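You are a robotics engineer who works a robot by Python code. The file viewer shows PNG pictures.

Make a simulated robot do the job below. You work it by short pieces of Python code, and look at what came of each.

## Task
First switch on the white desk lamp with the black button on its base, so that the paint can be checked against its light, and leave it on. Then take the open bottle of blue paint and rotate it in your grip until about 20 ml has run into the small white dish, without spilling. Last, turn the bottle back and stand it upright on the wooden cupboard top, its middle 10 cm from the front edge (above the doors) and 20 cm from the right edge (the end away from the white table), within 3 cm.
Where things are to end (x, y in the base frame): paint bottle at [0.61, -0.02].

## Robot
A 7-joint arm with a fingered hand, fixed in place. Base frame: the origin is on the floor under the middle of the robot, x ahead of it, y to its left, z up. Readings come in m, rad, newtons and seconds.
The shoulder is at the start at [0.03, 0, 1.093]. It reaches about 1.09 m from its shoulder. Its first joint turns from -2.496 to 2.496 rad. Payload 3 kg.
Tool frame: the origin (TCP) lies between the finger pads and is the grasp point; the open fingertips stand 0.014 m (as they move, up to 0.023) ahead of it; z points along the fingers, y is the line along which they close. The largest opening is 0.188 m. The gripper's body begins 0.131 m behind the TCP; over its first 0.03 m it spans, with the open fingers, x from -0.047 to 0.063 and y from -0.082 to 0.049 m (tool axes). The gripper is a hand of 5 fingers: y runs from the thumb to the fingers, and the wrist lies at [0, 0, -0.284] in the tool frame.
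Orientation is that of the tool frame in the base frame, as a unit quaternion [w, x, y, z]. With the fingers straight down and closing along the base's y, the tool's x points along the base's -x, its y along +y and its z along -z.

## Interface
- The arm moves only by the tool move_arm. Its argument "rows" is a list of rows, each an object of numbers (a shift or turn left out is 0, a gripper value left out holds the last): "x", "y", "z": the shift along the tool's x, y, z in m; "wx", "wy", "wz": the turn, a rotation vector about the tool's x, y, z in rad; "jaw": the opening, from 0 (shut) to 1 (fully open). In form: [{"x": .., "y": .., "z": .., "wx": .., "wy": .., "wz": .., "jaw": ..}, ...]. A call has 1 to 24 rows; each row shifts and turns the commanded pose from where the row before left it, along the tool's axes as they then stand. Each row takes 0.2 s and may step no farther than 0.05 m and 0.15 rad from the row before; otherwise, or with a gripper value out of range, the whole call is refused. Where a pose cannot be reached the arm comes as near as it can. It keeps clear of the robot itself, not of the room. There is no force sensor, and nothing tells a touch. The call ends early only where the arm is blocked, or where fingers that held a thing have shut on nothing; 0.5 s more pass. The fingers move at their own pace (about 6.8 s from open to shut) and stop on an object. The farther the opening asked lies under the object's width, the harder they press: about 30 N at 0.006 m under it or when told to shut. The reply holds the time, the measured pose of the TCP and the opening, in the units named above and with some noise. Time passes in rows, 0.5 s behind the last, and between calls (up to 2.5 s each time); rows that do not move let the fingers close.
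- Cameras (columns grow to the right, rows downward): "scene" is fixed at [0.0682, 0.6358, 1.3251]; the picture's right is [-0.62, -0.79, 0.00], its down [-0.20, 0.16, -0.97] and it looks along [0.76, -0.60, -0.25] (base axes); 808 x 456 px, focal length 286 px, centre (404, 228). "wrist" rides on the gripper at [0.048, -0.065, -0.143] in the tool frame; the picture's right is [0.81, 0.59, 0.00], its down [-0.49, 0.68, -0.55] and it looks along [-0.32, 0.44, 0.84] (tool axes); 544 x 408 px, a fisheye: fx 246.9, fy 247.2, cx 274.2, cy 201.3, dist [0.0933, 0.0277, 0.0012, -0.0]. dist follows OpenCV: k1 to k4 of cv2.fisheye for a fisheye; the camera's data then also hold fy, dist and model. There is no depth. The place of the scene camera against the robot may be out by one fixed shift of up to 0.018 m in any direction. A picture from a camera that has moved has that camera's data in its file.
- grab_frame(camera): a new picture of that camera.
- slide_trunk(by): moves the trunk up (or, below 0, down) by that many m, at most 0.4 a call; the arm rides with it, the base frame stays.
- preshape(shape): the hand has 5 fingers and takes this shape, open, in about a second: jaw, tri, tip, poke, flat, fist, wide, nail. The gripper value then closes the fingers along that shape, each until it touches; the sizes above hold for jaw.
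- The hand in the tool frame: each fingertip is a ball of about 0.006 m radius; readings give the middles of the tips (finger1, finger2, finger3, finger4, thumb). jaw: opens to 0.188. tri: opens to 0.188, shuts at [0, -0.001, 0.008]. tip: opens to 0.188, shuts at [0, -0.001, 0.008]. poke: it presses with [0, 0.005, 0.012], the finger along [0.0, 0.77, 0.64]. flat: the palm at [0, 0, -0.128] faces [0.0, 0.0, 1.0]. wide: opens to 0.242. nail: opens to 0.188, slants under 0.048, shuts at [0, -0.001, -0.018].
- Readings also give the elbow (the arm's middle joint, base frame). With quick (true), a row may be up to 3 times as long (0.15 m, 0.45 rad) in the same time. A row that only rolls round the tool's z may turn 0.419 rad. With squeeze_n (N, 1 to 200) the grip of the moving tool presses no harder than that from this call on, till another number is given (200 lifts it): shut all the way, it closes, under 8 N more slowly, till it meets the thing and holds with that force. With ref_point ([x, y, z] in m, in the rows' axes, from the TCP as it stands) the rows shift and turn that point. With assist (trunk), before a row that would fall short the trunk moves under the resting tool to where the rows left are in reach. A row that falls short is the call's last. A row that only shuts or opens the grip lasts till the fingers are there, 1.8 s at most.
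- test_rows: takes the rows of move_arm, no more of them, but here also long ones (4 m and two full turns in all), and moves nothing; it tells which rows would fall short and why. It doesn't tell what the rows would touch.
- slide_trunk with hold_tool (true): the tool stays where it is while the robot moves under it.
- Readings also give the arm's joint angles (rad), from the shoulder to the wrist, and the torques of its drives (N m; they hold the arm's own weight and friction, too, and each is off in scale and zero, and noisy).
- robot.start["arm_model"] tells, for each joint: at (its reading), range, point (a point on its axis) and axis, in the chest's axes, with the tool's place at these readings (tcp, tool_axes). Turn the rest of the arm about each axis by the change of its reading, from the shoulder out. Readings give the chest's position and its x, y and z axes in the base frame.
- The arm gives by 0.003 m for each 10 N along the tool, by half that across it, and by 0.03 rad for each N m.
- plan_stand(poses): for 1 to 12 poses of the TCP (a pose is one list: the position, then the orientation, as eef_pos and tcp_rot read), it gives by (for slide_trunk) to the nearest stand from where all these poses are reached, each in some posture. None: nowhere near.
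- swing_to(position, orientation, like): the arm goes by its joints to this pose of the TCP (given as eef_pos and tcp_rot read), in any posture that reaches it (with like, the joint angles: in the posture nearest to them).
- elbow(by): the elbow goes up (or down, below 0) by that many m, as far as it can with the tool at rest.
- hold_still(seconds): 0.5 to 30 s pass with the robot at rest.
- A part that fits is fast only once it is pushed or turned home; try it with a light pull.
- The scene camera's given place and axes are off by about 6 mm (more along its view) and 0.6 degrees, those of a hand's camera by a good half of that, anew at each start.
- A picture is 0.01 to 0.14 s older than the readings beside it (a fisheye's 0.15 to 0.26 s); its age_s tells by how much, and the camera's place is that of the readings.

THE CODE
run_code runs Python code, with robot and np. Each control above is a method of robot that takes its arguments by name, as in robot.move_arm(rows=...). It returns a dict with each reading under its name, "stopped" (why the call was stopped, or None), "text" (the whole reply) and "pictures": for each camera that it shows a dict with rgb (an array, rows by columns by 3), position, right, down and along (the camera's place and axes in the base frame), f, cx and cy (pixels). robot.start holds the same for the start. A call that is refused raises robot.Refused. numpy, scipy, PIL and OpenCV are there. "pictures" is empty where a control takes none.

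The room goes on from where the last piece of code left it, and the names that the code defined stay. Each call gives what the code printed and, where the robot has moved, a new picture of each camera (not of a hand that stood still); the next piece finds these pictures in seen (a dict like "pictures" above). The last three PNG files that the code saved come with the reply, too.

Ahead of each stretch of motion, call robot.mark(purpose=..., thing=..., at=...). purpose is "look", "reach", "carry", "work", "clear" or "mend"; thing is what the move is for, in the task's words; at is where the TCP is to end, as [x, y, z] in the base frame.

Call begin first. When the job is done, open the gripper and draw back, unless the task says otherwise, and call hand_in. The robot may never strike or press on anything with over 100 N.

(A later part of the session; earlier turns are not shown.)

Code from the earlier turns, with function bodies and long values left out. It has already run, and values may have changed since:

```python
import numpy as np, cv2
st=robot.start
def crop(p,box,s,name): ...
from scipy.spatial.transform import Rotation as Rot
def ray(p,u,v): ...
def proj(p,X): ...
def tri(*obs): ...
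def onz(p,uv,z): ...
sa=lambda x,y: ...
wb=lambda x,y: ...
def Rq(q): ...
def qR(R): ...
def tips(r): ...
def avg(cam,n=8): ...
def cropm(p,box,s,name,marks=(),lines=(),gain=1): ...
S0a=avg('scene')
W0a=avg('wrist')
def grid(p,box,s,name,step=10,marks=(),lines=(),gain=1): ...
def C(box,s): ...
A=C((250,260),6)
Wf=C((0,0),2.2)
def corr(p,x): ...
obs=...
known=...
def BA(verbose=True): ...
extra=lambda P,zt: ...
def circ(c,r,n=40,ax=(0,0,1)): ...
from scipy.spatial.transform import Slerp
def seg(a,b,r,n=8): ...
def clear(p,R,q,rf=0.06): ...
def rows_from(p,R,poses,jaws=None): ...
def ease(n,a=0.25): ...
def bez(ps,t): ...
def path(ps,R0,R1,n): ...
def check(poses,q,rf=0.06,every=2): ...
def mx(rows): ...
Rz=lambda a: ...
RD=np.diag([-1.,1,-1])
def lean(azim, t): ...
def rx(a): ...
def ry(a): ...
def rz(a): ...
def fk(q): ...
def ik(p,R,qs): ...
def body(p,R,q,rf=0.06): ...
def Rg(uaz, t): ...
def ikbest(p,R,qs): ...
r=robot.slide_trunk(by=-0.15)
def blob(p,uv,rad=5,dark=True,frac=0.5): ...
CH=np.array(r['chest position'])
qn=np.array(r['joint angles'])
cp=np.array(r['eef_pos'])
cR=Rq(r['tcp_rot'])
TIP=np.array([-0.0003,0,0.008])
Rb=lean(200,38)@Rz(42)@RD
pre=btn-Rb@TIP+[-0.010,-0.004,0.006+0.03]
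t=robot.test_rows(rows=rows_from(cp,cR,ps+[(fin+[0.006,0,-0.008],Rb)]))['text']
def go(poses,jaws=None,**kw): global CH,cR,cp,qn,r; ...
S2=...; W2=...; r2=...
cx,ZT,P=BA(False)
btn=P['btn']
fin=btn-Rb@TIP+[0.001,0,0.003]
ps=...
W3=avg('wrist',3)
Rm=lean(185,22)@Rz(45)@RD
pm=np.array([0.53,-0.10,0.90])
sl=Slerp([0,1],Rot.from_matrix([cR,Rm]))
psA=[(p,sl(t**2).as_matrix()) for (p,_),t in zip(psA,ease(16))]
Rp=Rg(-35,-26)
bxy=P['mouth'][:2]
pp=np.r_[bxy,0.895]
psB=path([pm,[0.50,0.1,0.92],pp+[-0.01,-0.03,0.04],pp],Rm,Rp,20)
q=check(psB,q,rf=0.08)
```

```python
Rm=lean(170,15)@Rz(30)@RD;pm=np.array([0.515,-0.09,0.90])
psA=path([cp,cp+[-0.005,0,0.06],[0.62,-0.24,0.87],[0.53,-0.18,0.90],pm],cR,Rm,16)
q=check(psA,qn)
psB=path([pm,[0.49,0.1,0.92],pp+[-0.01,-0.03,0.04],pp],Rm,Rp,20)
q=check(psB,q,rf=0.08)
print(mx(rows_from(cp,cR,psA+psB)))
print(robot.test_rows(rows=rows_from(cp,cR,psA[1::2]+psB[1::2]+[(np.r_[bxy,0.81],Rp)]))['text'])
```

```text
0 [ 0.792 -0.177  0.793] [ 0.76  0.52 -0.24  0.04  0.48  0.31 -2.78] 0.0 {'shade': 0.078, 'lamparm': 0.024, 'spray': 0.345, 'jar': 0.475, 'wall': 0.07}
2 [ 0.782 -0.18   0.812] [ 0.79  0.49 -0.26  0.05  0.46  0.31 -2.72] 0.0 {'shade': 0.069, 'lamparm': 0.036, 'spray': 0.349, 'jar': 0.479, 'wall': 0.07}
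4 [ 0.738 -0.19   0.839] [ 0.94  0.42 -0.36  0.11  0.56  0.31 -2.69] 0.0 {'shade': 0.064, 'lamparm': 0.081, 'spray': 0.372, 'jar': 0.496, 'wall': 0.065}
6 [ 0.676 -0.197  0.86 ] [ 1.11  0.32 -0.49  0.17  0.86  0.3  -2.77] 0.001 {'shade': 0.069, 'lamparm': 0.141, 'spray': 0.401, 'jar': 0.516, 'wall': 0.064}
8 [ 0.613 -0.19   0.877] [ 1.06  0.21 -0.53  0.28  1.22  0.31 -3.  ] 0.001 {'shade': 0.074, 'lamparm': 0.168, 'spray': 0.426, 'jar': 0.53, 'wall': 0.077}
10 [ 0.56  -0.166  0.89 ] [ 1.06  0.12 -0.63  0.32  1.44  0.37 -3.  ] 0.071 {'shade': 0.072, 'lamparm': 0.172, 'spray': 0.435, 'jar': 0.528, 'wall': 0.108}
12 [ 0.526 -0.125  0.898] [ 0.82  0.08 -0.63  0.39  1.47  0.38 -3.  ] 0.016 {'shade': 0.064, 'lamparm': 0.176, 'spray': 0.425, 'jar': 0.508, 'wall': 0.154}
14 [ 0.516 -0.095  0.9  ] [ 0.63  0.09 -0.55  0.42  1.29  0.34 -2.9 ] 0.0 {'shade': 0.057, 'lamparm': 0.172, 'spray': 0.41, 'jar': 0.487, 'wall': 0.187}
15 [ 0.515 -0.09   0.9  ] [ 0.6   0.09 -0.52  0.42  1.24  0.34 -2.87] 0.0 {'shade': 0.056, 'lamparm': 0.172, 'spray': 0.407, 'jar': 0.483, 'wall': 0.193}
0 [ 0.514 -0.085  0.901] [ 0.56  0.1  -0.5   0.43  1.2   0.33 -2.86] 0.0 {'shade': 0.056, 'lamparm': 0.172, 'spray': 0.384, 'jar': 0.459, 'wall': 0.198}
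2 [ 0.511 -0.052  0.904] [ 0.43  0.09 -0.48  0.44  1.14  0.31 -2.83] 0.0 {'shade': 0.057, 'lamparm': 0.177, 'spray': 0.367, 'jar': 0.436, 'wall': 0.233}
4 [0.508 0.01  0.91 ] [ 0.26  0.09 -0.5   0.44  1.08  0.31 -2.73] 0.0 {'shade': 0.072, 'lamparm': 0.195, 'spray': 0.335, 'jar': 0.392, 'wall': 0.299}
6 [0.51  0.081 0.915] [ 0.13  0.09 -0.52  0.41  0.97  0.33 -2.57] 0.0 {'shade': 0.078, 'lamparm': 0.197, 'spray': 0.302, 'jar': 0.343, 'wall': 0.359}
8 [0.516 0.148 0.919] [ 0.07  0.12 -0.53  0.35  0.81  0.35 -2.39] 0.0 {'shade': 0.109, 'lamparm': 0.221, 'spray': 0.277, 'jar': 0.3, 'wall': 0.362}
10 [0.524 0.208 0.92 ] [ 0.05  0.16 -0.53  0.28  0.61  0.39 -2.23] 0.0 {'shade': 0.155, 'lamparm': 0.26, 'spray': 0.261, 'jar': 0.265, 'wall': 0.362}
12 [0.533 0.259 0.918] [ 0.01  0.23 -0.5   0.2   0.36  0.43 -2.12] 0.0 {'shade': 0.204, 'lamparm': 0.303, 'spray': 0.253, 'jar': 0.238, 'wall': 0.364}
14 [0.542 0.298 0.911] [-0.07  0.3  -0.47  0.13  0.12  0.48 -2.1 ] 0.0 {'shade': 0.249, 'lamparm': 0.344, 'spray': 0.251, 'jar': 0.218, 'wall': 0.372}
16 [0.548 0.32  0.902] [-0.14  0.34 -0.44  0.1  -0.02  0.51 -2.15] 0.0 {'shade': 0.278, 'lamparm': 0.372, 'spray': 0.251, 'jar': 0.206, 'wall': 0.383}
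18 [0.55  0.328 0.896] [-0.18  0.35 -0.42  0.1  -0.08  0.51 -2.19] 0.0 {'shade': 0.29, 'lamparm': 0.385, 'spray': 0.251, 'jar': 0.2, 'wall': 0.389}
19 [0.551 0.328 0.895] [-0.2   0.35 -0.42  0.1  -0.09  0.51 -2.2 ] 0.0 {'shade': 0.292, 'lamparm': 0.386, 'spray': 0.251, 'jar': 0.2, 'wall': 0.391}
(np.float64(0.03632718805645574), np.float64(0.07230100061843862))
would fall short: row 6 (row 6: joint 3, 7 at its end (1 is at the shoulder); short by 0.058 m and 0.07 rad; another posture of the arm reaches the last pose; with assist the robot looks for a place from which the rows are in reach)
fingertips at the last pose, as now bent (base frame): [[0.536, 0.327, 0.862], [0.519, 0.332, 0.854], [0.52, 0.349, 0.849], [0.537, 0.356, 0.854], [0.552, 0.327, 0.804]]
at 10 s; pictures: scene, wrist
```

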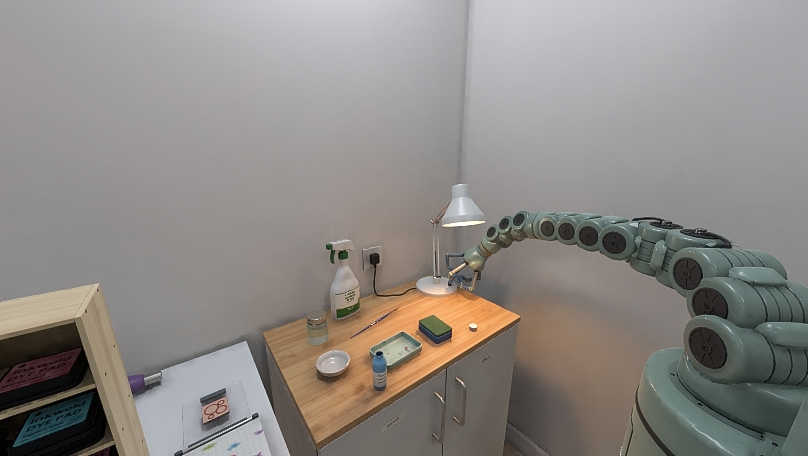

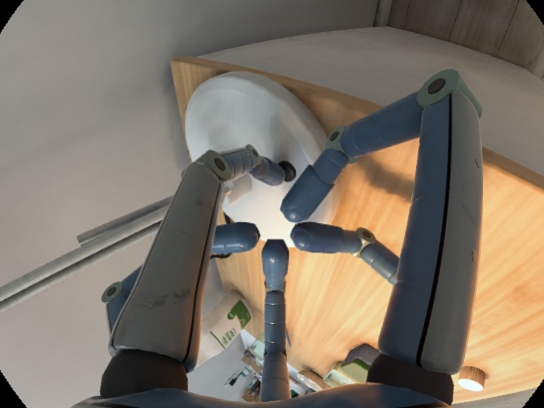

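```python
Rm=lean(160,8)@Rz(18)@RD;pm=np.array([0.49,-0.09,0.90])
psA=path([cp,cp+[-0.005,0,0.06],[0.62,-0.24,0.87],[0.52,-0.18,0.90],pm],cR,Rm,16)
q=check(psA,qn,every=3)
t=robot.test_rows(rows=rows_from(cp,cR,psA))['text'];print(t)
if t.startswith('every'):
    robot.mark(purpose='clear',thing='black button on the lamp base',at=pm.tolist())
    go(psA)
```

```text
0 [ 0.792 -0.177  0.793] [ 0.75  0.52 -0.23  0.04  0.48  0.31 -2.78] 0.0 {'shade': 0.078, 'lamparm': 0.024, 'spray': 0.345, 'jar': 0.475, 'wall': 0.07}
3 [ 0.764 -0.185  0.826] [ 0.8   0.46 -0.27  0.08  0.46  0.32 -2.65] 0.0 {'shade': 0.06, 'lamparm': 0.054, 'spray': 0.358, 'jar': 0.485, 'wall': 0.069}
6 [ 0.674 -0.197  0.86 ] [ 0.93  0.32 -0.38  0.2   0.73  0.3  -2.68] 0.0 {'shade': 0.062, 'lamparm': 0.14, 'spray': 0.401, 'jar': 0.515, 'wall': 0.067}
9 [ 0.575 -0.18   0.884] [ 0.82  0.2  -0.39  0.33  0.93  0.31 -2.78] 0.0 {'shade': 0.068, 'lamparm': 0.162, 'spray': 0.435, 'jar': 0.533, 'wall': 0.094}
12 [ 0.507 -0.125  0.898] [ 0.64  0.13 -0.42  0.4   0.95  0.33 -2.64] 0.0 {'shade': 0.065, 'lamparm': 0.169, 'spray': 0.434, 'jar': 0.514, 'wall': 0.159}
15 [ 0.49 -0.09  0.9 ] [ 0.56  0.12 -0.44  0.4   0.92  0.35 -2.49] 0.0 {'shade': 0.061, 'lamparm': 0.165, 'spray': 0.421, 'jar': 0.493, 'wall': 0.197}
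every row is in reach
fingertips at the last pose, as now bent (base frame): [[0.471, -0.097, 0.948], [0.471, -0.078, 0.948], [0.488, -0.073, 0.95], [0.499, -0.088, 0.952], [0.491, -0.09, 0.892]]
time: 13.3
eef_pos: [0.4906, -0.0891, 0.9002]
tcp_rot: [0.06, -0.156, 0.985, -0.035]
grip_width: 0.0001
shape: poke
fingertips: [[0.0151, -0.0051, -0.0514], [0.0089, 0.0129, -0.051], [-0.009, 0.0132, -0.0501], [-0.0144, -0.0049, -0.051], [-0.0002, -0.0005, 0.0078]]
joint angles: [0.531, 0.124, -0.415, 0.407, 0.885, 0.342, -2.48]
joint torques: [1.48, -9.83, 6.54, -0.29, 0.09, -0.07, 0.11]
elbow: [0.304, 0.0233, 1.32]
joints allow a turn about the tool's z of: [5.585, -1.222]
trunk travel left (down, up): [-0.051, 0.439]
chest position: [-0.0001, 0.0002, 1.0285]
chest axes: [[1.0, 0.0, 0.0], [0.0, 1.0, 0.0001], [0.0, -0.0001, 1.0]]
stopped None err [0.0006 0.0009 0.0002] [-0.0027  0.0016 -0.0002]
at 13 s; pictures: scene, wrist
```

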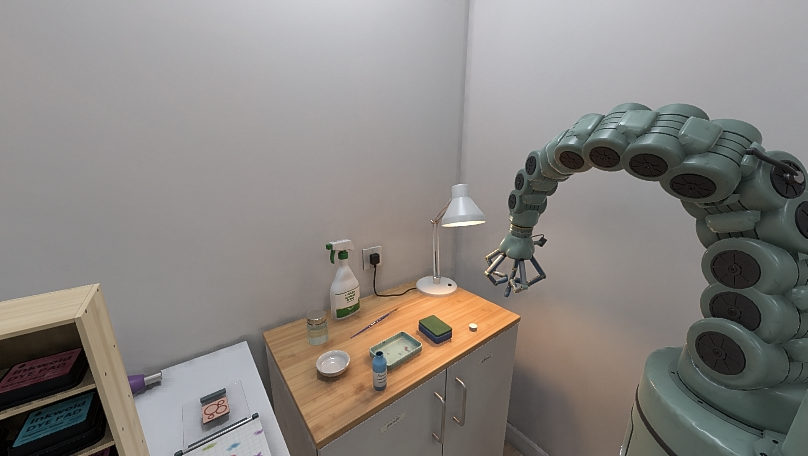

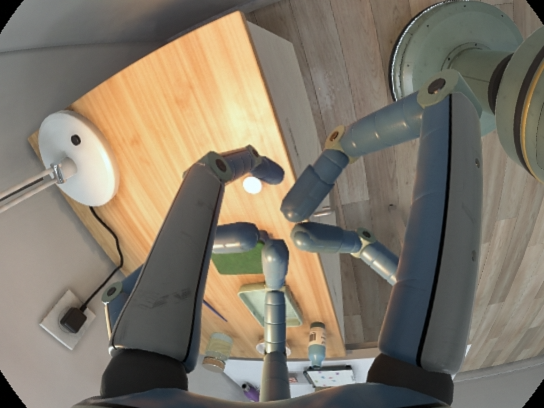

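```python
AL=26
Rp=Rg(-35,-AL);bxy=P['mouth'][:2];pp=np.r_[bxy,0.895]
psB=path([cp,[0.48,0.1,0.92],pp+[-0.01,-0.03,0.04],pp],cR,Rp,20)
q=check(psB,qn,rf=0.08,every=4)
print(robot.test_rows(rows=rows_from(cp,cR,psB+[(np.r_[bxy,0.81],Rp)]))['text'])
def pourpath(n=24,uend=-135,tend=34):
    out=[]
    g0=np.r_[bxy,0.81];g1=np.r_[P['dish'][:2],0.835]-0.045*Rz(uend)[:,0]
    for t in ease(n,0.15):
        p=bez([g0,g0+[0,0,0.07],g0+[-0.01,0.03,0.07],g0+[0.02,0.05,0.06],g1],t)
        s=np.clip((t-0.08)/0.92,0,1)
        out.append((p,Rg(-35+(uend+35)*s,-AL+(tend+AL)*s)))
    return out
for qs in (q,np.array([-0.8,0.35,0,0.2,-0.5,0.4,-2.15])):
  for ue in (-120,-145):
    print('---',ue)
    q1=check([(np.r_[bxy,0.81],Rp)],qs)
    pz=pourpath(uend=ue);q2=check(pz,q1,every=4)
    q3=check([(pz[-1][0],Rg(ue,t)) for t in range(36,80,4)],q2,every=3)
```

```text
as now bent (base frame): [[0.536, 0.327, 0.862], [0.519, 0.332, 0.854], [0.519, 0.349, 0.85], [0.536, 0.356, 0.855], [0.553, 0.327, 0.804]]
--- -120
0 [0.551 0.328 0.81 ] [-0.19  0.4  -0.44  0.13 -0.16  0.44 -2.09] 0.0 {'shade': 0.309, 'lamparm': 0.415, 'spray': 0.271, 'jar': 0.195, 'wall': 0.393}
0 [0.551 0.328 0.813] [-0.2   0.39 -0.44  0.14 -0.16  0.44 -2.09] 0.0 {'shade': 0.309, 'lamparm': 0.414, 'spray': 0.271, 'jar': 0.196, 'wall': 0.394}
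4 [0.55  0.333 0.846] [-0.27  0.41 -0.34  0.09 -0.14  0.51 -2.1 ] 0.0 {'shade': 0.29, 'lamparm': 0.392, 'spray': 0.262, 'jar': 0.198, 'wall': 0.403}
8 [0.552 0.345 0.866] [-0.44  0.45 -0.15  0.   -0.07  0.6  -2.  ] 0.0 {'shade': 0.262, 'lamparm': 0.363, 'spray': 0.245, 'jar': 0.192, 'wall': 0.424}
12 [0.566 0.364 0.87 ] [-0.53  0.47 -0.02 -0.02  0.08  0.6  -1.82] 0.0 {'shade': 0.246, 'lamparm': 0.34, 'spray': 0.239, 'jar': 0.176, 'wall': 0.435}
16 [0.6   0.387 0.862] [-0.54  0.44  0.05  0.04  0.23  0.49 -1.65] 0.0 {'shade': 0.228, 'lamparm': 0.297, 'spray': 0.215, 'jar': 0.143, 'wall': 0.431}
20 [0.662 0.419 0.844] [-0.57  0.45  0.1   0.07  0.35  0.37 -1.51] 0.0 {'shade': 0.197, 'lamparm': 0.278, 'spray': 0.177, 'jar': 0.086, 'wall': 0.435}
23 [0.693 0.433 0.835] [-0.58  0.48  0.1   0.06  0.39  0.34 -1.43] 0.0 {'shade': 0.194, 'lamparm': 0.281, 'spray': 0.163, 'jar': 0.059, 'wall': 0.439}
0 [0.693 0.433 0.835] [-0.59  0.46  0.11  0.09  0.43  0.31 -1.5 ] 0.0 {'shade': 0.189, 'lamparm': 0.277, 'spray': 0.162, 'jar': 0.059, 'wall': 0.437}
3 [0.693 0.433 0.835] [-0.71  0.43  0.25  0.19  0.83  0.22 -2.06] 0.0 {'shade': 0.159, 'lamparm': 0.26, 'spray': 0.161, 'jar': 0.059, 'wall': 0.444}
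6 [0.693 0.433 0.835] [-0.95  0.45  0.46  0.19  1.2   0.25 -2.55] 0.0 {'shade': 0.151, 'lamparm': 0.264, 'spray': 0.161, 'jar': 0.059, 'wall': 0.47}
9 [0.693 0.433 0.835] [-1.05  0.51  0.55  0.18  1.59  0.33 -2.83] 0.0 {'shade': 0.166, 'lamparm': 0.287, 'spray': 0.161, 'jar': 0.058, 'wall': 0.48}
10 [0.693 0.433 0.835] [-1.06  0.53  0.55  0.18  1.72  0.35 -2.89] 0.0 {'shade': 0.176, 'lamparm': 0.298, 'spray': 0.161, 'jar': 0.058, 'wall': 0.476}
--- -145
0 [0.551 0.328 0.81 ] [-0.19  0.4  -0.44  0.13 -0.16  0.44 -2.09] 0.0 {'shade': 0.309, 'lamparm': 0.415, 'spray': 0.271, 'jar': 0.195, 'wall': 0.393}
0 [0.551 0.328 0.813] [-0.2   0.39 -0.44  0.14 -0.16  0.44 -2.09] 0.0 {'shade': 0.309, 'lamparm': 0.414, 'spray': 0.271, 'jar': 0.196, 'wall': 0.394}
4 [0.55  0.333 0.846] [-0.29  0.41 -0.33  0.08 -0.16  0.52 -2.06] 0.0 {'shade': 0.29, 'lamparm': 0.391, 'spray': 0.262, 'jar': 0.197, 'wall': 0.406}
8 [0.552 0.345 0.866] [-0.51  0.47 -0.1  -0.02 -0.1   0.62 -1.9 ] 0.0 {'shade': 0.26, 'lamparm': 0.362, 'spray': 0.252, 'jar': 0.191, 'wall': 0.435}
12 [0.567 0.363 0.87 ] [-0.58  0.45  0.02  0.01  0.06  0.57 -1.62] 0.0 {'shade': 0.247, 'lamparm': 0.345, 'spray': 0.239, 'jar': 0.176, 'wall': 0.439}
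16 [0.604 0.384 0.862] [-0.63  0.4   0.09  0.11  0.13  0.42 -1.36] 0.0 {'shade': 0.244, 'lamparm': 0.314, 'spray': 0.215, 'jar': 0.144, 'wall': 0.436}
20 [0.673 0.409 0.844] [-0.69  0.41  0.13  0.15  0.1   0.27 -1.  ] 0.0 {'shade': 0.238, 'lamparm': 0.32, 'spray': 0.175, 'jar': 0.085, 'wall': 0.445}
23 [0.708 0.42  0.835] [-0.72  0.44  0.13  0.12  0.04  0.25 -0.82] 0.0 {'shade': 0.248, 'lamparm': 0.335, 'spray': 0.158, 'jar': 0.055, 'wall': 0.455}
0 [0.708 0.42  0.835] [-0.73  0.43  0.14  0.15  0.04  0.21 -0.83] 0.0 {'shade': 0.246, 'lamparm': 0.334, 'spray': 0.158, 'jar': 0.056, 'wall': 0.453}
3 [0.708 0.42  0.835] [-0.91  0.39  0.31  0.25  0.32  0.05 -1.31] 0.002 {'shade': 0.236, 'lamparm': 0.335, 'spray': 0.161, 'jar': 0.059, 'wall': 0.461}
6 [0.708 0.42  0.835] [-1.35  0.41  0.63  0.2   1.67  0.08 -2.84] 0.007 {'shade': 0.246, 'lamparm': 0.356, 'spray': 0.164, 'jar': 0.061, 'wall': 0.495}
9 [0.708 0.42  0.835] [-1.38  0.51  0.63  0.18  2.09  0.18 -3.  ] 0.249 {'shade': 0.258, 'lamparm': 0.375, 'spray': 0.166, 'jar': 0.062, 'wall': 0.516}
10 [0.708 0.42  0.835] [-1.42  0.56  0.63  0.16  2.27  0.22 -3.  ] 0.286 {'shade': 0.273, 'lamparm': 0.392, 'spray': 0.167, 'jar': 0.062, 'wall': 0.524}
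--- -120
0 [0.551 0.328 0.81 ] [-0.81  0.37 -0.01  0.23 -0.5   0.37 -2.11] 0.0 {'shade': 0.309, 'lamparm': 0.415, 'spray': 0.271, 'jar': 0.195, 'wall': 0.459}
0 [0.551 0.328 0.813] [-0.81  0.37 -0.01  0.23 -0.5   0.37 -2.12] 0.0 {'shade': 0.309, 'lamparm': 0.414, 'spray': 0.271, 'jar': 0.196, 'wall': 0.459}
4 [0.55  0.333 0.846] [-0.81  0.38  0.03  0.16 -0.39  0.45 -2.17] 0.0 {'shade': 0.29, 'lamparm': 0.392, 'spray': 0.262, 'jar': 0.198, 'wall': 0.461}
8 [0.552 0.345 0.866] [-0.77  0.44  0.07  0.02 -0.18  0.58 -2.11] 0.0 {'shade': 0.262, 'lamparm': 0.363, 'spray': 0.245, 'jar': 0.192, 'wall': 0.465}
12 [0.566 0.364 0.87 ] [-0.66  0.47  0.07 -0.03  0.06  0.61 -1.87] 0.0 {'shade': 0.246, 'lamparm': 0.347, 'spray': 0.239, 'jar': 0.176, 'wall': 0.452}
16 [0.6   0.387 0.862] [-0.66  0.45  0.13  0.03  0.2   0.51 -1.69] 0.0 {'shade': 0.23, 'lamparm': 0.3, 'spray': 0.215, 'jar': 0.143, 'wall': 0.446}
20 [0.662 0.419 0.844] [-0.69  0.46  0.18  0.05  0.34  0.39 -1.53] 0.0 {'shade': 0.199, 'lamparm': 0.28, 'spray': 0.177, 'jar': 0.086, 'wall': 0.451}
23 [0.693 0.433 0.835] [-0.69  0.49  0.17  0.04  0.39  0.36 -1.45] 0.0 {'shade': 0.196, 'lamparm': 0.284, 'spray': 0.163, 'jar': 0.059, 'wall': 0.453}
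0 [0.693 0.433 0.835] [-0.7   0.47  0.19  0.07  0.42  0.33 -1.52] 0.0 {'shade': 0.191, 'lamparm': 0.28, 'spray': 0.162, 'jar': 0.059, 'wall': 0.453}
3 [0.693 0.433 0.835] [-0.83  0.44  0.33  0.16  0.76  0.24 -2.03] 0.0 {'shade': 0.162, 'lamparm': 0.263, 'spray': 0.161, 'jar': 0.059, 'wall': 0.459}
6 [0.693 0.433 0.835] [-1.02  0.46  0.5   0.17  1.17  0.26 -2.49] 0.0 {'shade': 0.154, 'lamparm': 0.267, 'spray': 0.161, 'jar': 0.059, 'wall': 0.479}
9 [0.693 0.433 0.835] [-1.07  0.51  0.56  0.17  1.59  0.33 -2.81] 0.0 {'shade': 0.167, 'lamparm': 0.288, 'spray': 0.161, 'jar': 0.058, 'wall': 0.481}
10 [0.693 0.433 0.835] [-1.07  0.53  0.55  0.17  1.72  0.35 -2.88] 0.0 {'shade': 0.177, 'lamparm': 0.299, 'spray': 0.161, 'jar': 0.058, 'wall': 0.476}
--- -145
0 [0.551 0.328 0.81 ] [-0.81  0.37 -0.01  0.23 -0.5   0.37 -2.11] 0.0 {'shade': 0.309, 'lamparm': 0.415, 'spray': 0.271, 'jar': 0.195, 'wall': 0.459}
0 [0.551 0.328 0.813] [-0.81  0.37 -0.01  0.23 -0.5   0.37 -2.12] 0.0 {'shade': 0.309, 'lamparm': 0.414, 'spray': 0.271, 'jar': 0.196, 'wall': 0.459}
4 [0.55  0.333 0.846] [-0.82  0.39  0.03  0.15 -0.39  0.46 -2.15] 0.0 {'shade': 0.29, 'lamparm': 0.391, 'spray': 0.262, 'jar': 0.197, 'wall': 0.463}
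8 [0.552 0.345 0.866] [-0.76  0.46  0.06 -0.01 -0.16  0.61 -1.99] 0.001 {'shade': 0.26, 'lamparm': 0.362, 'spray': 0.252, 'jar': 0.191, 'wall': 0.466}
12 [0.567 0.363 0.87 ] [-0.69  0.45  0.09 -0.    0.03  0.58 -1.66] 0.0 {'shade': 0.247, 'lamparm': 0.349, 'spray': 0.239, 'jar': 0.176, 'wall': 0.454}
16 [0.604 0.384 0.862] [-0.77  0.41  0.19  0.1   0.08  0.43 -1.39] 0.0 {'shade': 0.246, 'lamparm': 0.316, 'spray': 0.215, 'jar': 0.144, 'wall': 0.453}
20 [0.673 0.409 0.844] [-0.86  0.42  0.24  0.12  0.06  0.29 -1.05] 0.0 {'shade': 0.241, 'lamparm': 0.324, 'spray': 0.175, 'jar': 0.085, 'wall': 0.464}
23 [0.708 0.42  0.835] [-0.89  0.45  0.24  0.09  0.04  0.27 -0.88] 0.0 {'shade': 0.251, 'lamparm': 0.339, 'spray': 0.158, 'jar': 0.055, 'wall': 0.474}
0 [0.708 0.42  0.835] [-0.91  0.44  0.26  0.12  0.04  0.23 -0.91] 0.0 {'shade': 0.248, 'lamparm': 0.338, 'spray': 0.158, 'jar': 0.056, 'wall': 0.473}
3 [0.708 0.42  0.835] [-0.99  0.39  0.37  0.23  0.26  0.06 -1.29] 0.001 {'shade': 0.237, 'lamparm': 0.336, 'spray': 0.161, 'jar': 0.059, 'wall': 0.469}
6 [0.708 0.42  0.835] [-1.35  0.41  0.63  0.2   1.67  0.08 -2.84] 0.007 {'shade': 0.246, 'lamparm': 0.356, 'spray': 0.164, 'jar': 0.061, 'wall': 0.495}
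9 [0.708 0.42  0.835] [-1.38  0.51  0.63  0.18  2.09  0.18 -3.  ] 0.249 {'shade': 0.258, 'lamparm': 0.375, 'spray': 0.166, 'jar': 0.062, 'wall': 0.516}
10 [0.708 0.42  0.835] [-1.42  0.56  0.63  0.16  2.27  0.22 -3.  ] 0.286 {'shade': 0.273, 'lamparm': 0.392, 'spray': 0.167, 'jar': 0.062, 'wall': 0.524}
at 13 s; pictures: scene, wrist
```

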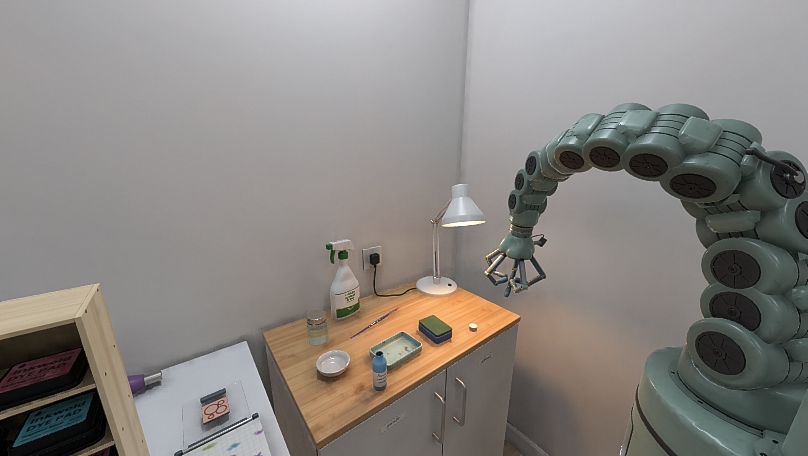

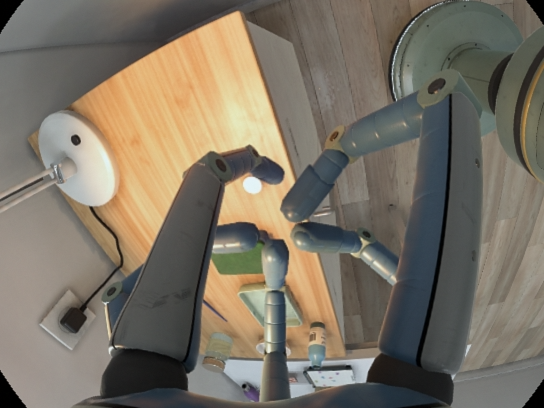

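```python
pp=np.r_[bxy,0.89]
psB=path([cp,[0.48,0.1,0.92],pp+[-0.01,-0.03,0.05],pp],cR,Rp,20)
t=robot.test_rows(rows=rows_from(cp,cR,psB+[(np.r_[bxy,0.81],Rp)]))['text'];print(t)
q=qn;m=1
for p_,R_ in psB:
    q,e=ik(p_,R_,q);m=min(m,min(clear(p_,R_,q,0.09).values()))
print('min clearance',m)
if t.startswith('every') and m>0.035:
    robot.mark(purpose='reach',thing='open bottle of blue paint',at=[*map(float,bxy),0.81])
    robot.preshape(shape='jaw')
    r4=go(psB,[0.45]+[None]*19)
    S4=avg('scene');W4=avg('wrist')
    cropm(corr(S4,cx),(280,270,440,410),7,'a.png',tips(r),gain=1.2)
    cropm(corr(W4,cx),(0,0,544,408),2.2,'b.png',list(tips(r))+[P['mouth'],P['dish']])
```

```text
every row is in reach
fingertips at the last pose, as now bent (base frame): [[0.536, 0.327, 0.862], [0.519, 0.332, 0.854], [0.52, 0.349, 0.85], [0.537, 0.356, 0.854], [0.553, 0.327, 0.803]]
min clearance 0.06
time: 18.6
eef_pos: [0.5481, 0.3267, 0.8904]
tcp_rot: [-0.038, 0.695, -0.683, 0.22]
grip_width: 0.0848
shape: jaw
fingertips: [[0.0459, -0.0151, 0.0072], [0.0286, 0.0394, 0.0068], [-0.0284, 0.0387, 0.0071], [-0.0464, -0.0154, 0.0074], [-0.0006, -0.0476, 0.0067]]
joint angles: [-0.04, 0.38, -0.506, 0.047, -0.087, 0.546, -2.159]
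joint torques: [1.88, -11.38, 5.47, -1.75, -0.75, 0.14, 0.06]
elbow: [0.3094, 0.2473, 1.2121]
joints allow a turn about the tool's z of: [5.061, -0.698]
trunk travel left (down, up): [-0.051, 0.439]
chest position: [-0.0001, 0.0001, 1.0285]
chest axes: [[1.0, 0.0, 0.0], [0.0, 1.0, 0.0002], [0.0, -0.0002, 1.0]]
stopped None err [-0.0024 -0.0017  0.0004] [0.0038 0.0014 0.0005]
at 19 s; pictures: scene, wrist, a.png, b.png
```

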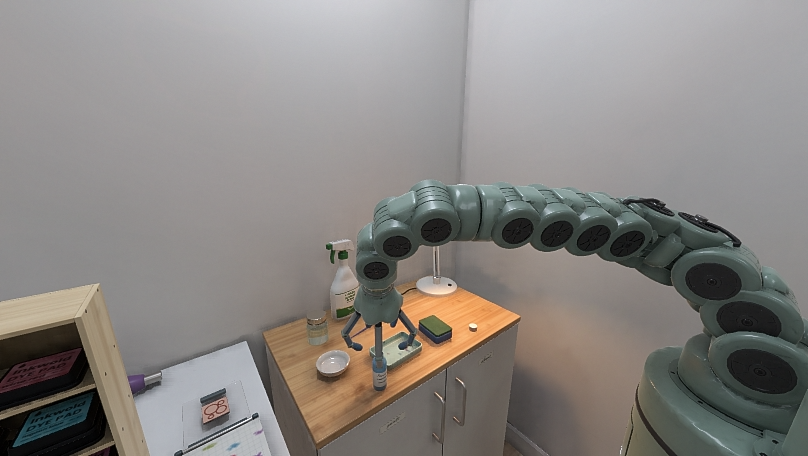

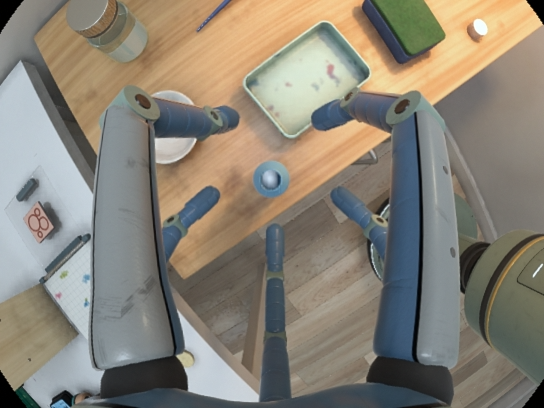

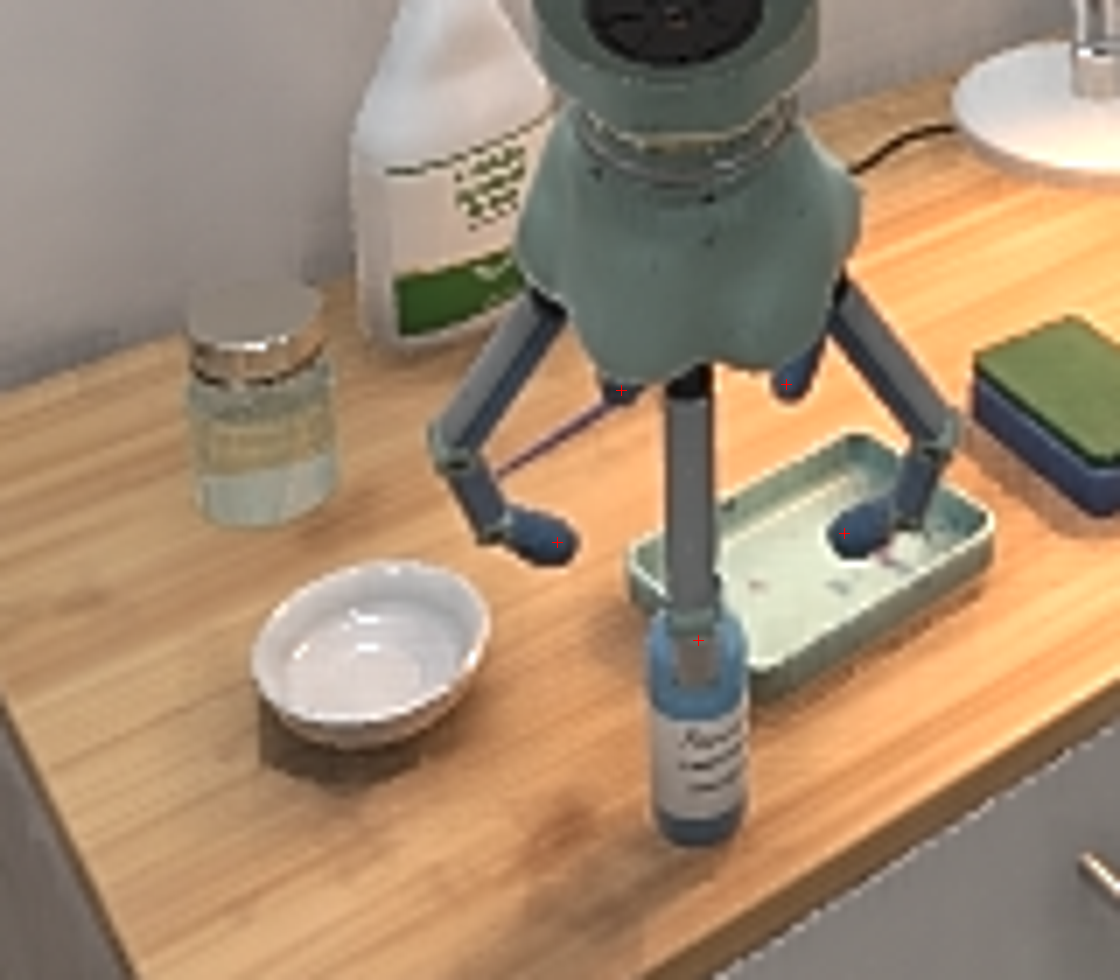

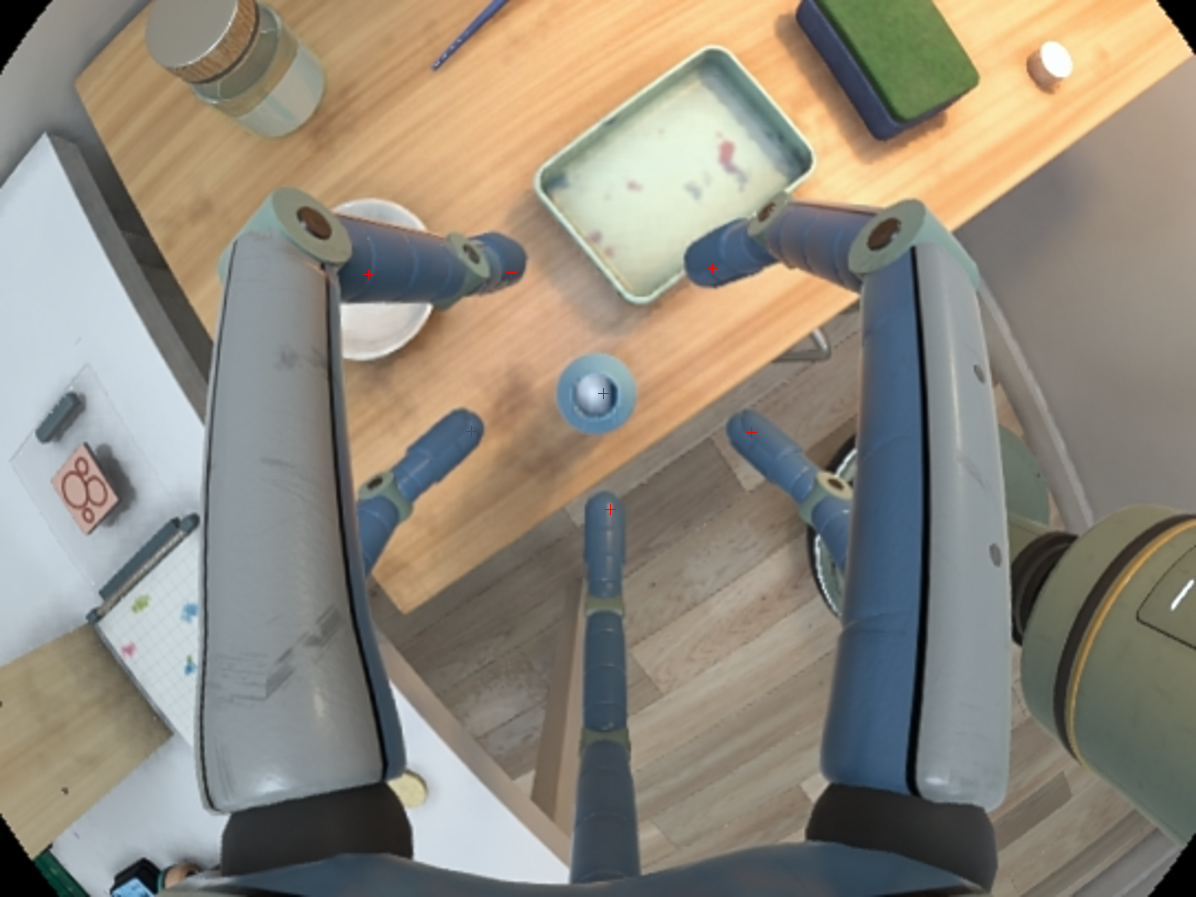

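```python
cropm(W4,(190,90,370,260),6.5,'a.png')
cropm(W4,(245,152,297,204),18,'b.png')
cropm(W4,(270,0,544,120),4.4,'c.png')
print(W4['position'],r4['eef_pos'],{k:v for k,v in W4['r'].items()})
print(Rq(r4['tcp_rot']).T@(W4['position']-r4['eef_pos']),Rq(st['tcp_rot']).T@(W0a['position']-st['eef_pos']),Rq(r2['tcp_rot']).T@(W2['position']-r2['eef_pos']))
```

```text
[0.5568 0.3217 1.0548] [0.5481, 0.3267, 0.8904] {'stopped': None, 'text': 'taken', 'taken': ''}
[ 0.04633539 -0.06592802 -0.14364741] [ 0.04577022 -0.06507814 -0.14317022] [ 0.04761083 -0.06660213 -0.14256151]
at 19 s; pictures: a.png, b.png, c.png
```

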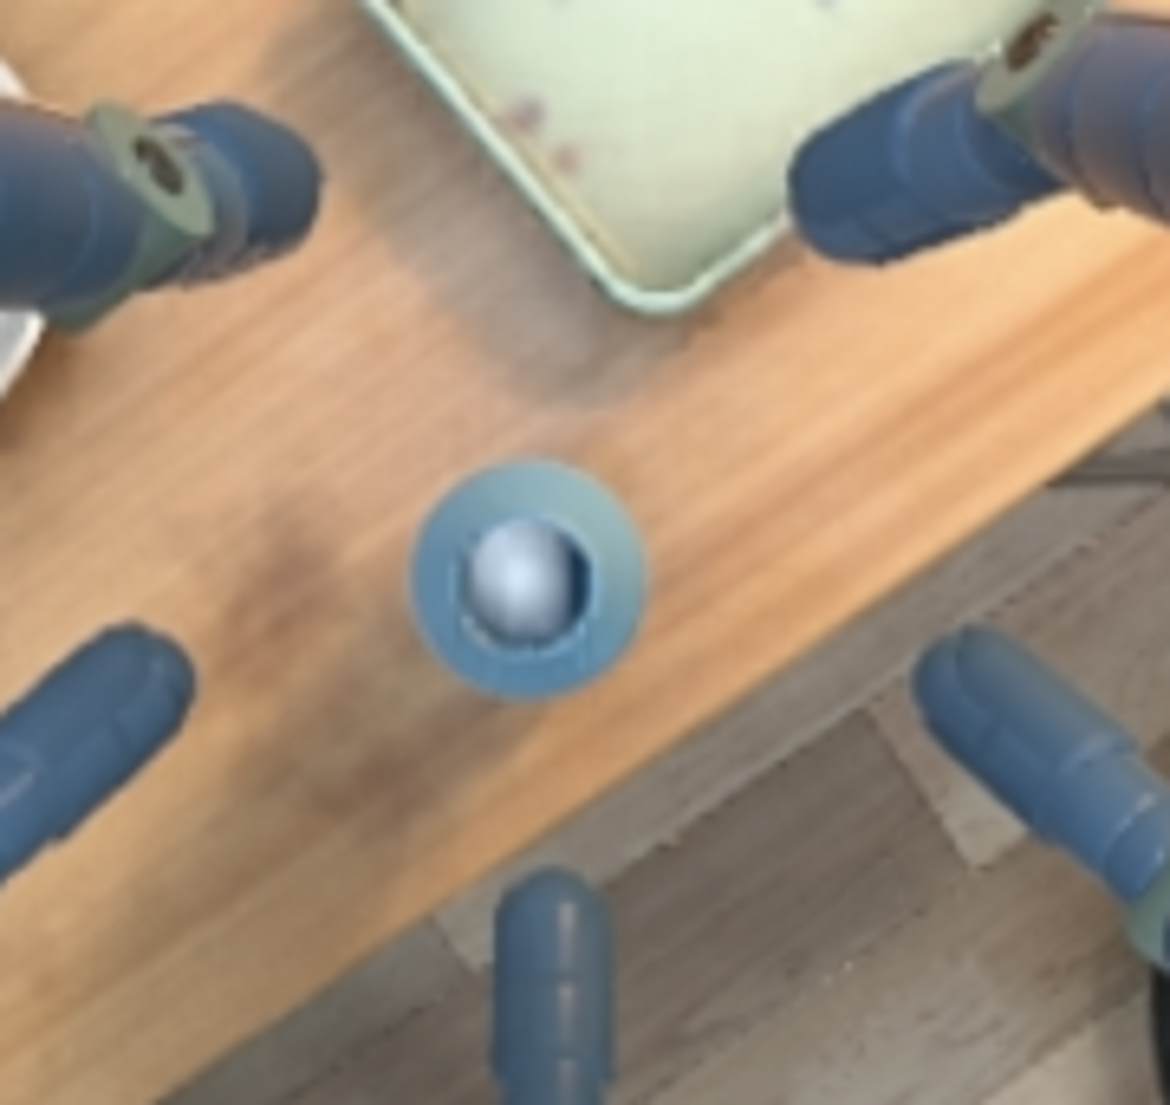

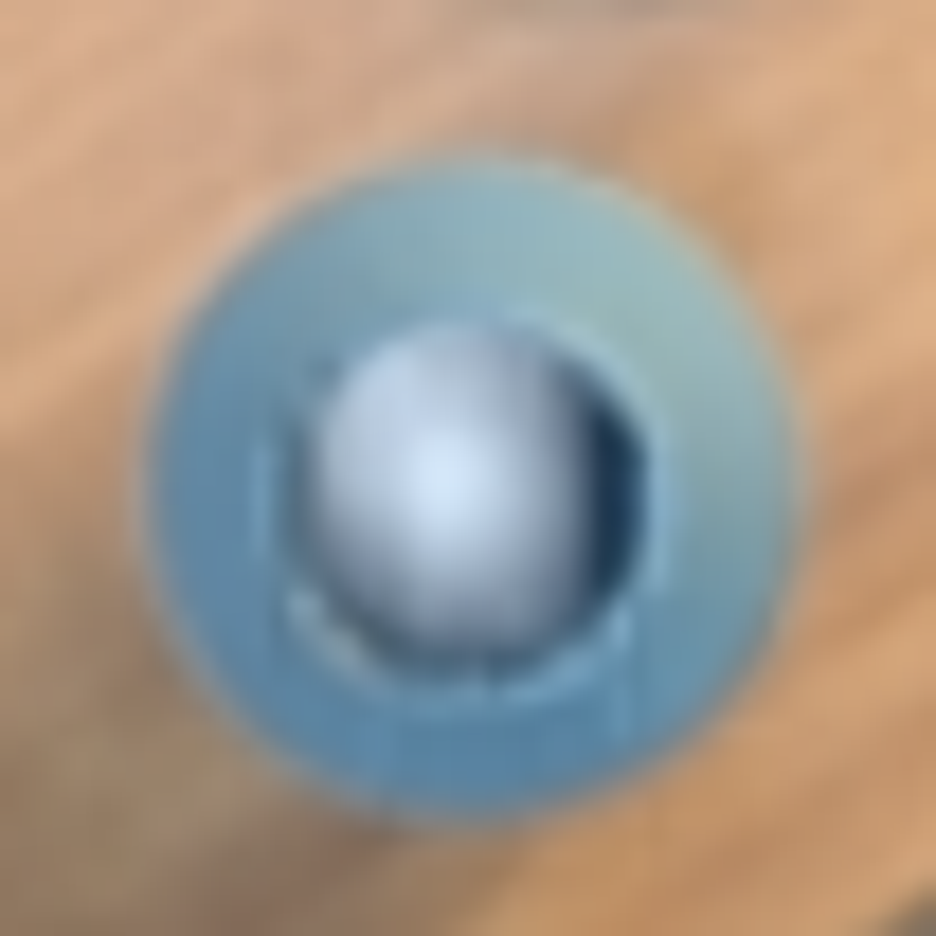

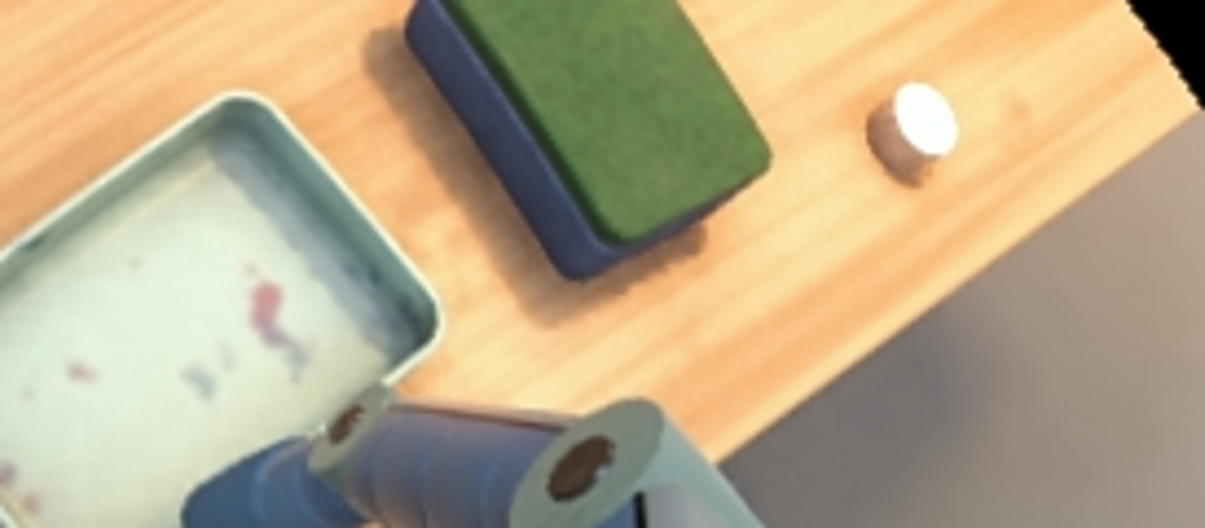

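```python
Za=C((190,90),6.5);Zb=C((245,152),18);Zc=C((270,0),4.4);Zs=C((280,270),7)
obs['mouth'].append((W4,Zb(464,501)))
obs['cap'].append((W4,Zc(925,119)));obs['red'].append((W4,Zc(266,305)));obs['dot'].append((W4,Zc(80,372)));obs['blu'].append((W4,Zc(201,380)))
obs['FL'].append((W4,Wf(405,614)));obs['BL'].append((W4,Wf(75,81)))
obs['bend']=[(S0a,A(606,468)),(W4,Wf(434,68))]
T4=tips(r4)
known+= [(S4,Zs(556,542),T4[3]),(S4,Zs(851,537),T4[1]),(S4,Zs(789,383),T4[0]),(S4,Zs(620,388),T4[4])]
def idealtips(p,R,rad,z): return [p+R@[rad*np.cos(np.radians(a)),rad*np.sin(np.radians(a)),z] for a in (-18,54,126,198,270)]
for X,uv in zip(idealtips(np.array(r4['eef_pos']),Rq(r4['tcp_rot']),0.0483,0.007),[(855,195),(972,683),(553,922),(138,682),(253,178)]): known.append((W4,Za(*uv),X))
cx,ZT,P=BA()
W4c=corr(W4,cx)
for z in (0.825,0.83): 
    a,b,c,d=[onz(W4c,Zb(*u),z) for u in [(143,488),(805,488),(474,152),(474,822)]];print(z,(a+b+c+d)/4,np.linalg.norm(a-b),np.linalg.norm(c-d))
a,b=[onz(W4c,Zb(*u),P['mouth'][2]) for u in [(280,500),(648,500)]];print('mouth inner',np.linalg.norm(a-b))
print(W4c['position'])
```

```text
cam [ 0.001   0.0199  0.0067 -0.0035  0.0022 -0.0034  0.0007  0.0028  0.0018
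  0.0006  0.0006  0.0027] ztop 0.758 0.0015 cost 11.345103348651312
FR [ 0.5055 -0.2222  0.7579] [0.0011 0.0009 0.0017] [[0.4, 0.0], [-0.3, 0.1], [0.1, 0.1]]
FL [0.5088 0.5033 0.7582] [0.0009 0.001  0.0014] [[-0.0, 0.2], [0.4, -0.2], [-0.1, -0.1]]
BL [0.9509 0.5017 0.758 ] [0.0028 0.0015 0.0017] [[0.4, 0.2], [-0.1, -0.1]]
cap [ 0.5598 -0.0292  0.7734] [0.001  0.0012 0.0015] [[-0.1, 0.0], [-0.2, 0.1], [0.1, 0.1]]
mouth [0.5498 0.33   0.8511] [0.0007 0.0007 0.0016] [[-0.1, 0.2], [0.2, 0.2], [0.1, -0.1]]
dish [0.6705 0.3943 0.7812] [0.0019 0.0015 0.0018] [[0.0, 0.2], [-0.8, -0.1], [0.4, 0.3]]
btip [0.8035 0.0794 0.7649] [0.0025 0.0017 0.0025] [[-0.1, -0.2], [0.1, -0.1]]
bfer [0.7868 0.1375 0.7671] [0.0023 0.0017 0.0023] [[-0.1, -0.2], [0.1, -0.1]]
red [0.6164 0.1973 0.7619] [0.001  0.001  0.0017] [[0.0, -0.1], [-0.0, -0.0], [-0.0, 0.0]]
dot [0.6289 0.251  0.7623] [0.0011 0.0009 0.0019] [[-0.1, 0.2], [0.2, 0.0], [0.0, -0.2]]
blu [0.6085 0.2252 0.7623] [0.001  0.0009 0.0017] [[-0.5, -0.0], [-0.1, -0.0], [0.2, 0.1]]
sp1 [0.6609 0.0478 0.7899] [0.0018 0.0015 0.0023] [[0.2, 0.3], [-0.1, 0.2]]
sp2 [0.5742 0.0541 0.7892] [0.0014 0.0014 0.0019] [[0.1, 0.1], [-0.1, 0.1]]
sp3 [0.5767 0.1126 0.7905] [0.0015 0.0015 0.0019] [[-0.2, -0.2], [0.1, -0.2]]
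sp4 [0.6651 0.1063 0.7905] [0.0018 0.0016 0.0021] [[-0.2, -0.2], [0.1, -0.2]]
h1 [0.5095 0.099  0.68  ] [0.0014 0.0014 0.0021] [[0.1, 0.1], [-0.0, 0.1]]
h2 [0.5103 0.1824 0.6787] [0.0015 0.0014 0.0021] [[-0.0, -0.0], [0.0, -0.0]]
btn [ 0.7948 -0.1738  0.7801] [0.0011 0.0011 0.0013] [[0.0, 0.2], [-0.1, -0.3], [-0.1, 0.1]]
BR [ 0.949  -0.224   0.7579] [0.0027 0.0012 0.0016] [[-0.1, -0.1], [-0.0, 0.1]]
bend [0.7545 0.2997 0.7625] [0.0032 0.0012 0.0039] [[-0.1, -0.0], [0.0, 0.0]]
[[0.0, 0.0], [-0.0, -0.1], [0.4, 0.3], [0.3, 0.1], [-0.2, 0.0], [-0.4, -0.5], [-0.2, -0.1], [0.4, -0.1], [-0.7, -0.6], [-0.1, 0.0], [0.4, 0.2], [-0.3, 0.2], [-0.9, -0.3], [0.5, -0.9], [1.0, 0.4], [0.3, 3.2]]
0.825 [0.549475 0.33025  0.825   ] 0.033933022264455055 0.03443283316835839
0.83 [0.549575 0.3301   0.83    ] 0.03329384327469569 0.03365427164566182
mouth inner 0.01670478973228932
[0.55388348 0.32284271 1.05339937]
at 19 s; pictures: none, as the robot has not moved
```

```python
cp=np.array(r4['eef_pos'])
bxy=np.array([0.5496,0.3301]);GT=np.array([0,0,0.007])
G0=np.r_[bxy,ZT+0.042]-0.0005*Rz(-35)[:,0]
pg=G0-Rp@GT
robot.mark(purpose='reach',thing='open bottle of blue paint',at=pg.tolist())
ps=path([cp,np.r_[pg[:2],0.86],pg],cR,Rp,8)
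r5=go(ps,[None,None,None,0.33]+[None]*4)
S5=avg('scene');W5=avg('wrist')
cropm(corr(S5,cx),(300,300,440,420),7,'a.png',tips(r),gain=1.2)
cropm(corr(W5,cx),(190,90,370,260),6.5,'b.png',list(tips(r))+[P['mouth']],lines=[circ(np.r_[bxy,0.826],0.017)])
```

```text
time: 20.7
eef_pos: [0.5474, 0.3343, 0.8056]
tcp_rot: [-0.038, 0.695, -0.683, 0.22]
grip_width: 0.0612
shape: jaw
fingertips: [[0.0358, -0.0113, 0.008], [0.0221, 0.0301, 0.0085], [-0.0224, 0.0305, 0.0081], [-0.0349, -0.0112, 0.008], [0.0005, -0.0383, 0.0082]]
joint angles: [-0.091, 0.426, -0.501, 0.084, -0.204, 0.483, -2.061]
joint torques: [2.19, -11.54, 4.12, -1.73, -0.83, 0.22, 0.07]
elbow: [0.3175, 0.2585, 1.1654]
joints allow a turn about the tool's z of: [5.061, -0.873]
trunk travel left (down, up): [-0.051, 0.439]
chest position: [-0.0002, 0.0001, 1.0285]
chest axes: [[1.0, 0.0, 0.0001], [0.0, 1.0, 0.0001], [-0.0001, -0.0001, 1.0]]
stopped None err [ 0.0007  0.0022 -0.0007] [0.0038 0.0014 0.0005]
at 21 s; pictures: scene, wrist, a.png, b.png
```

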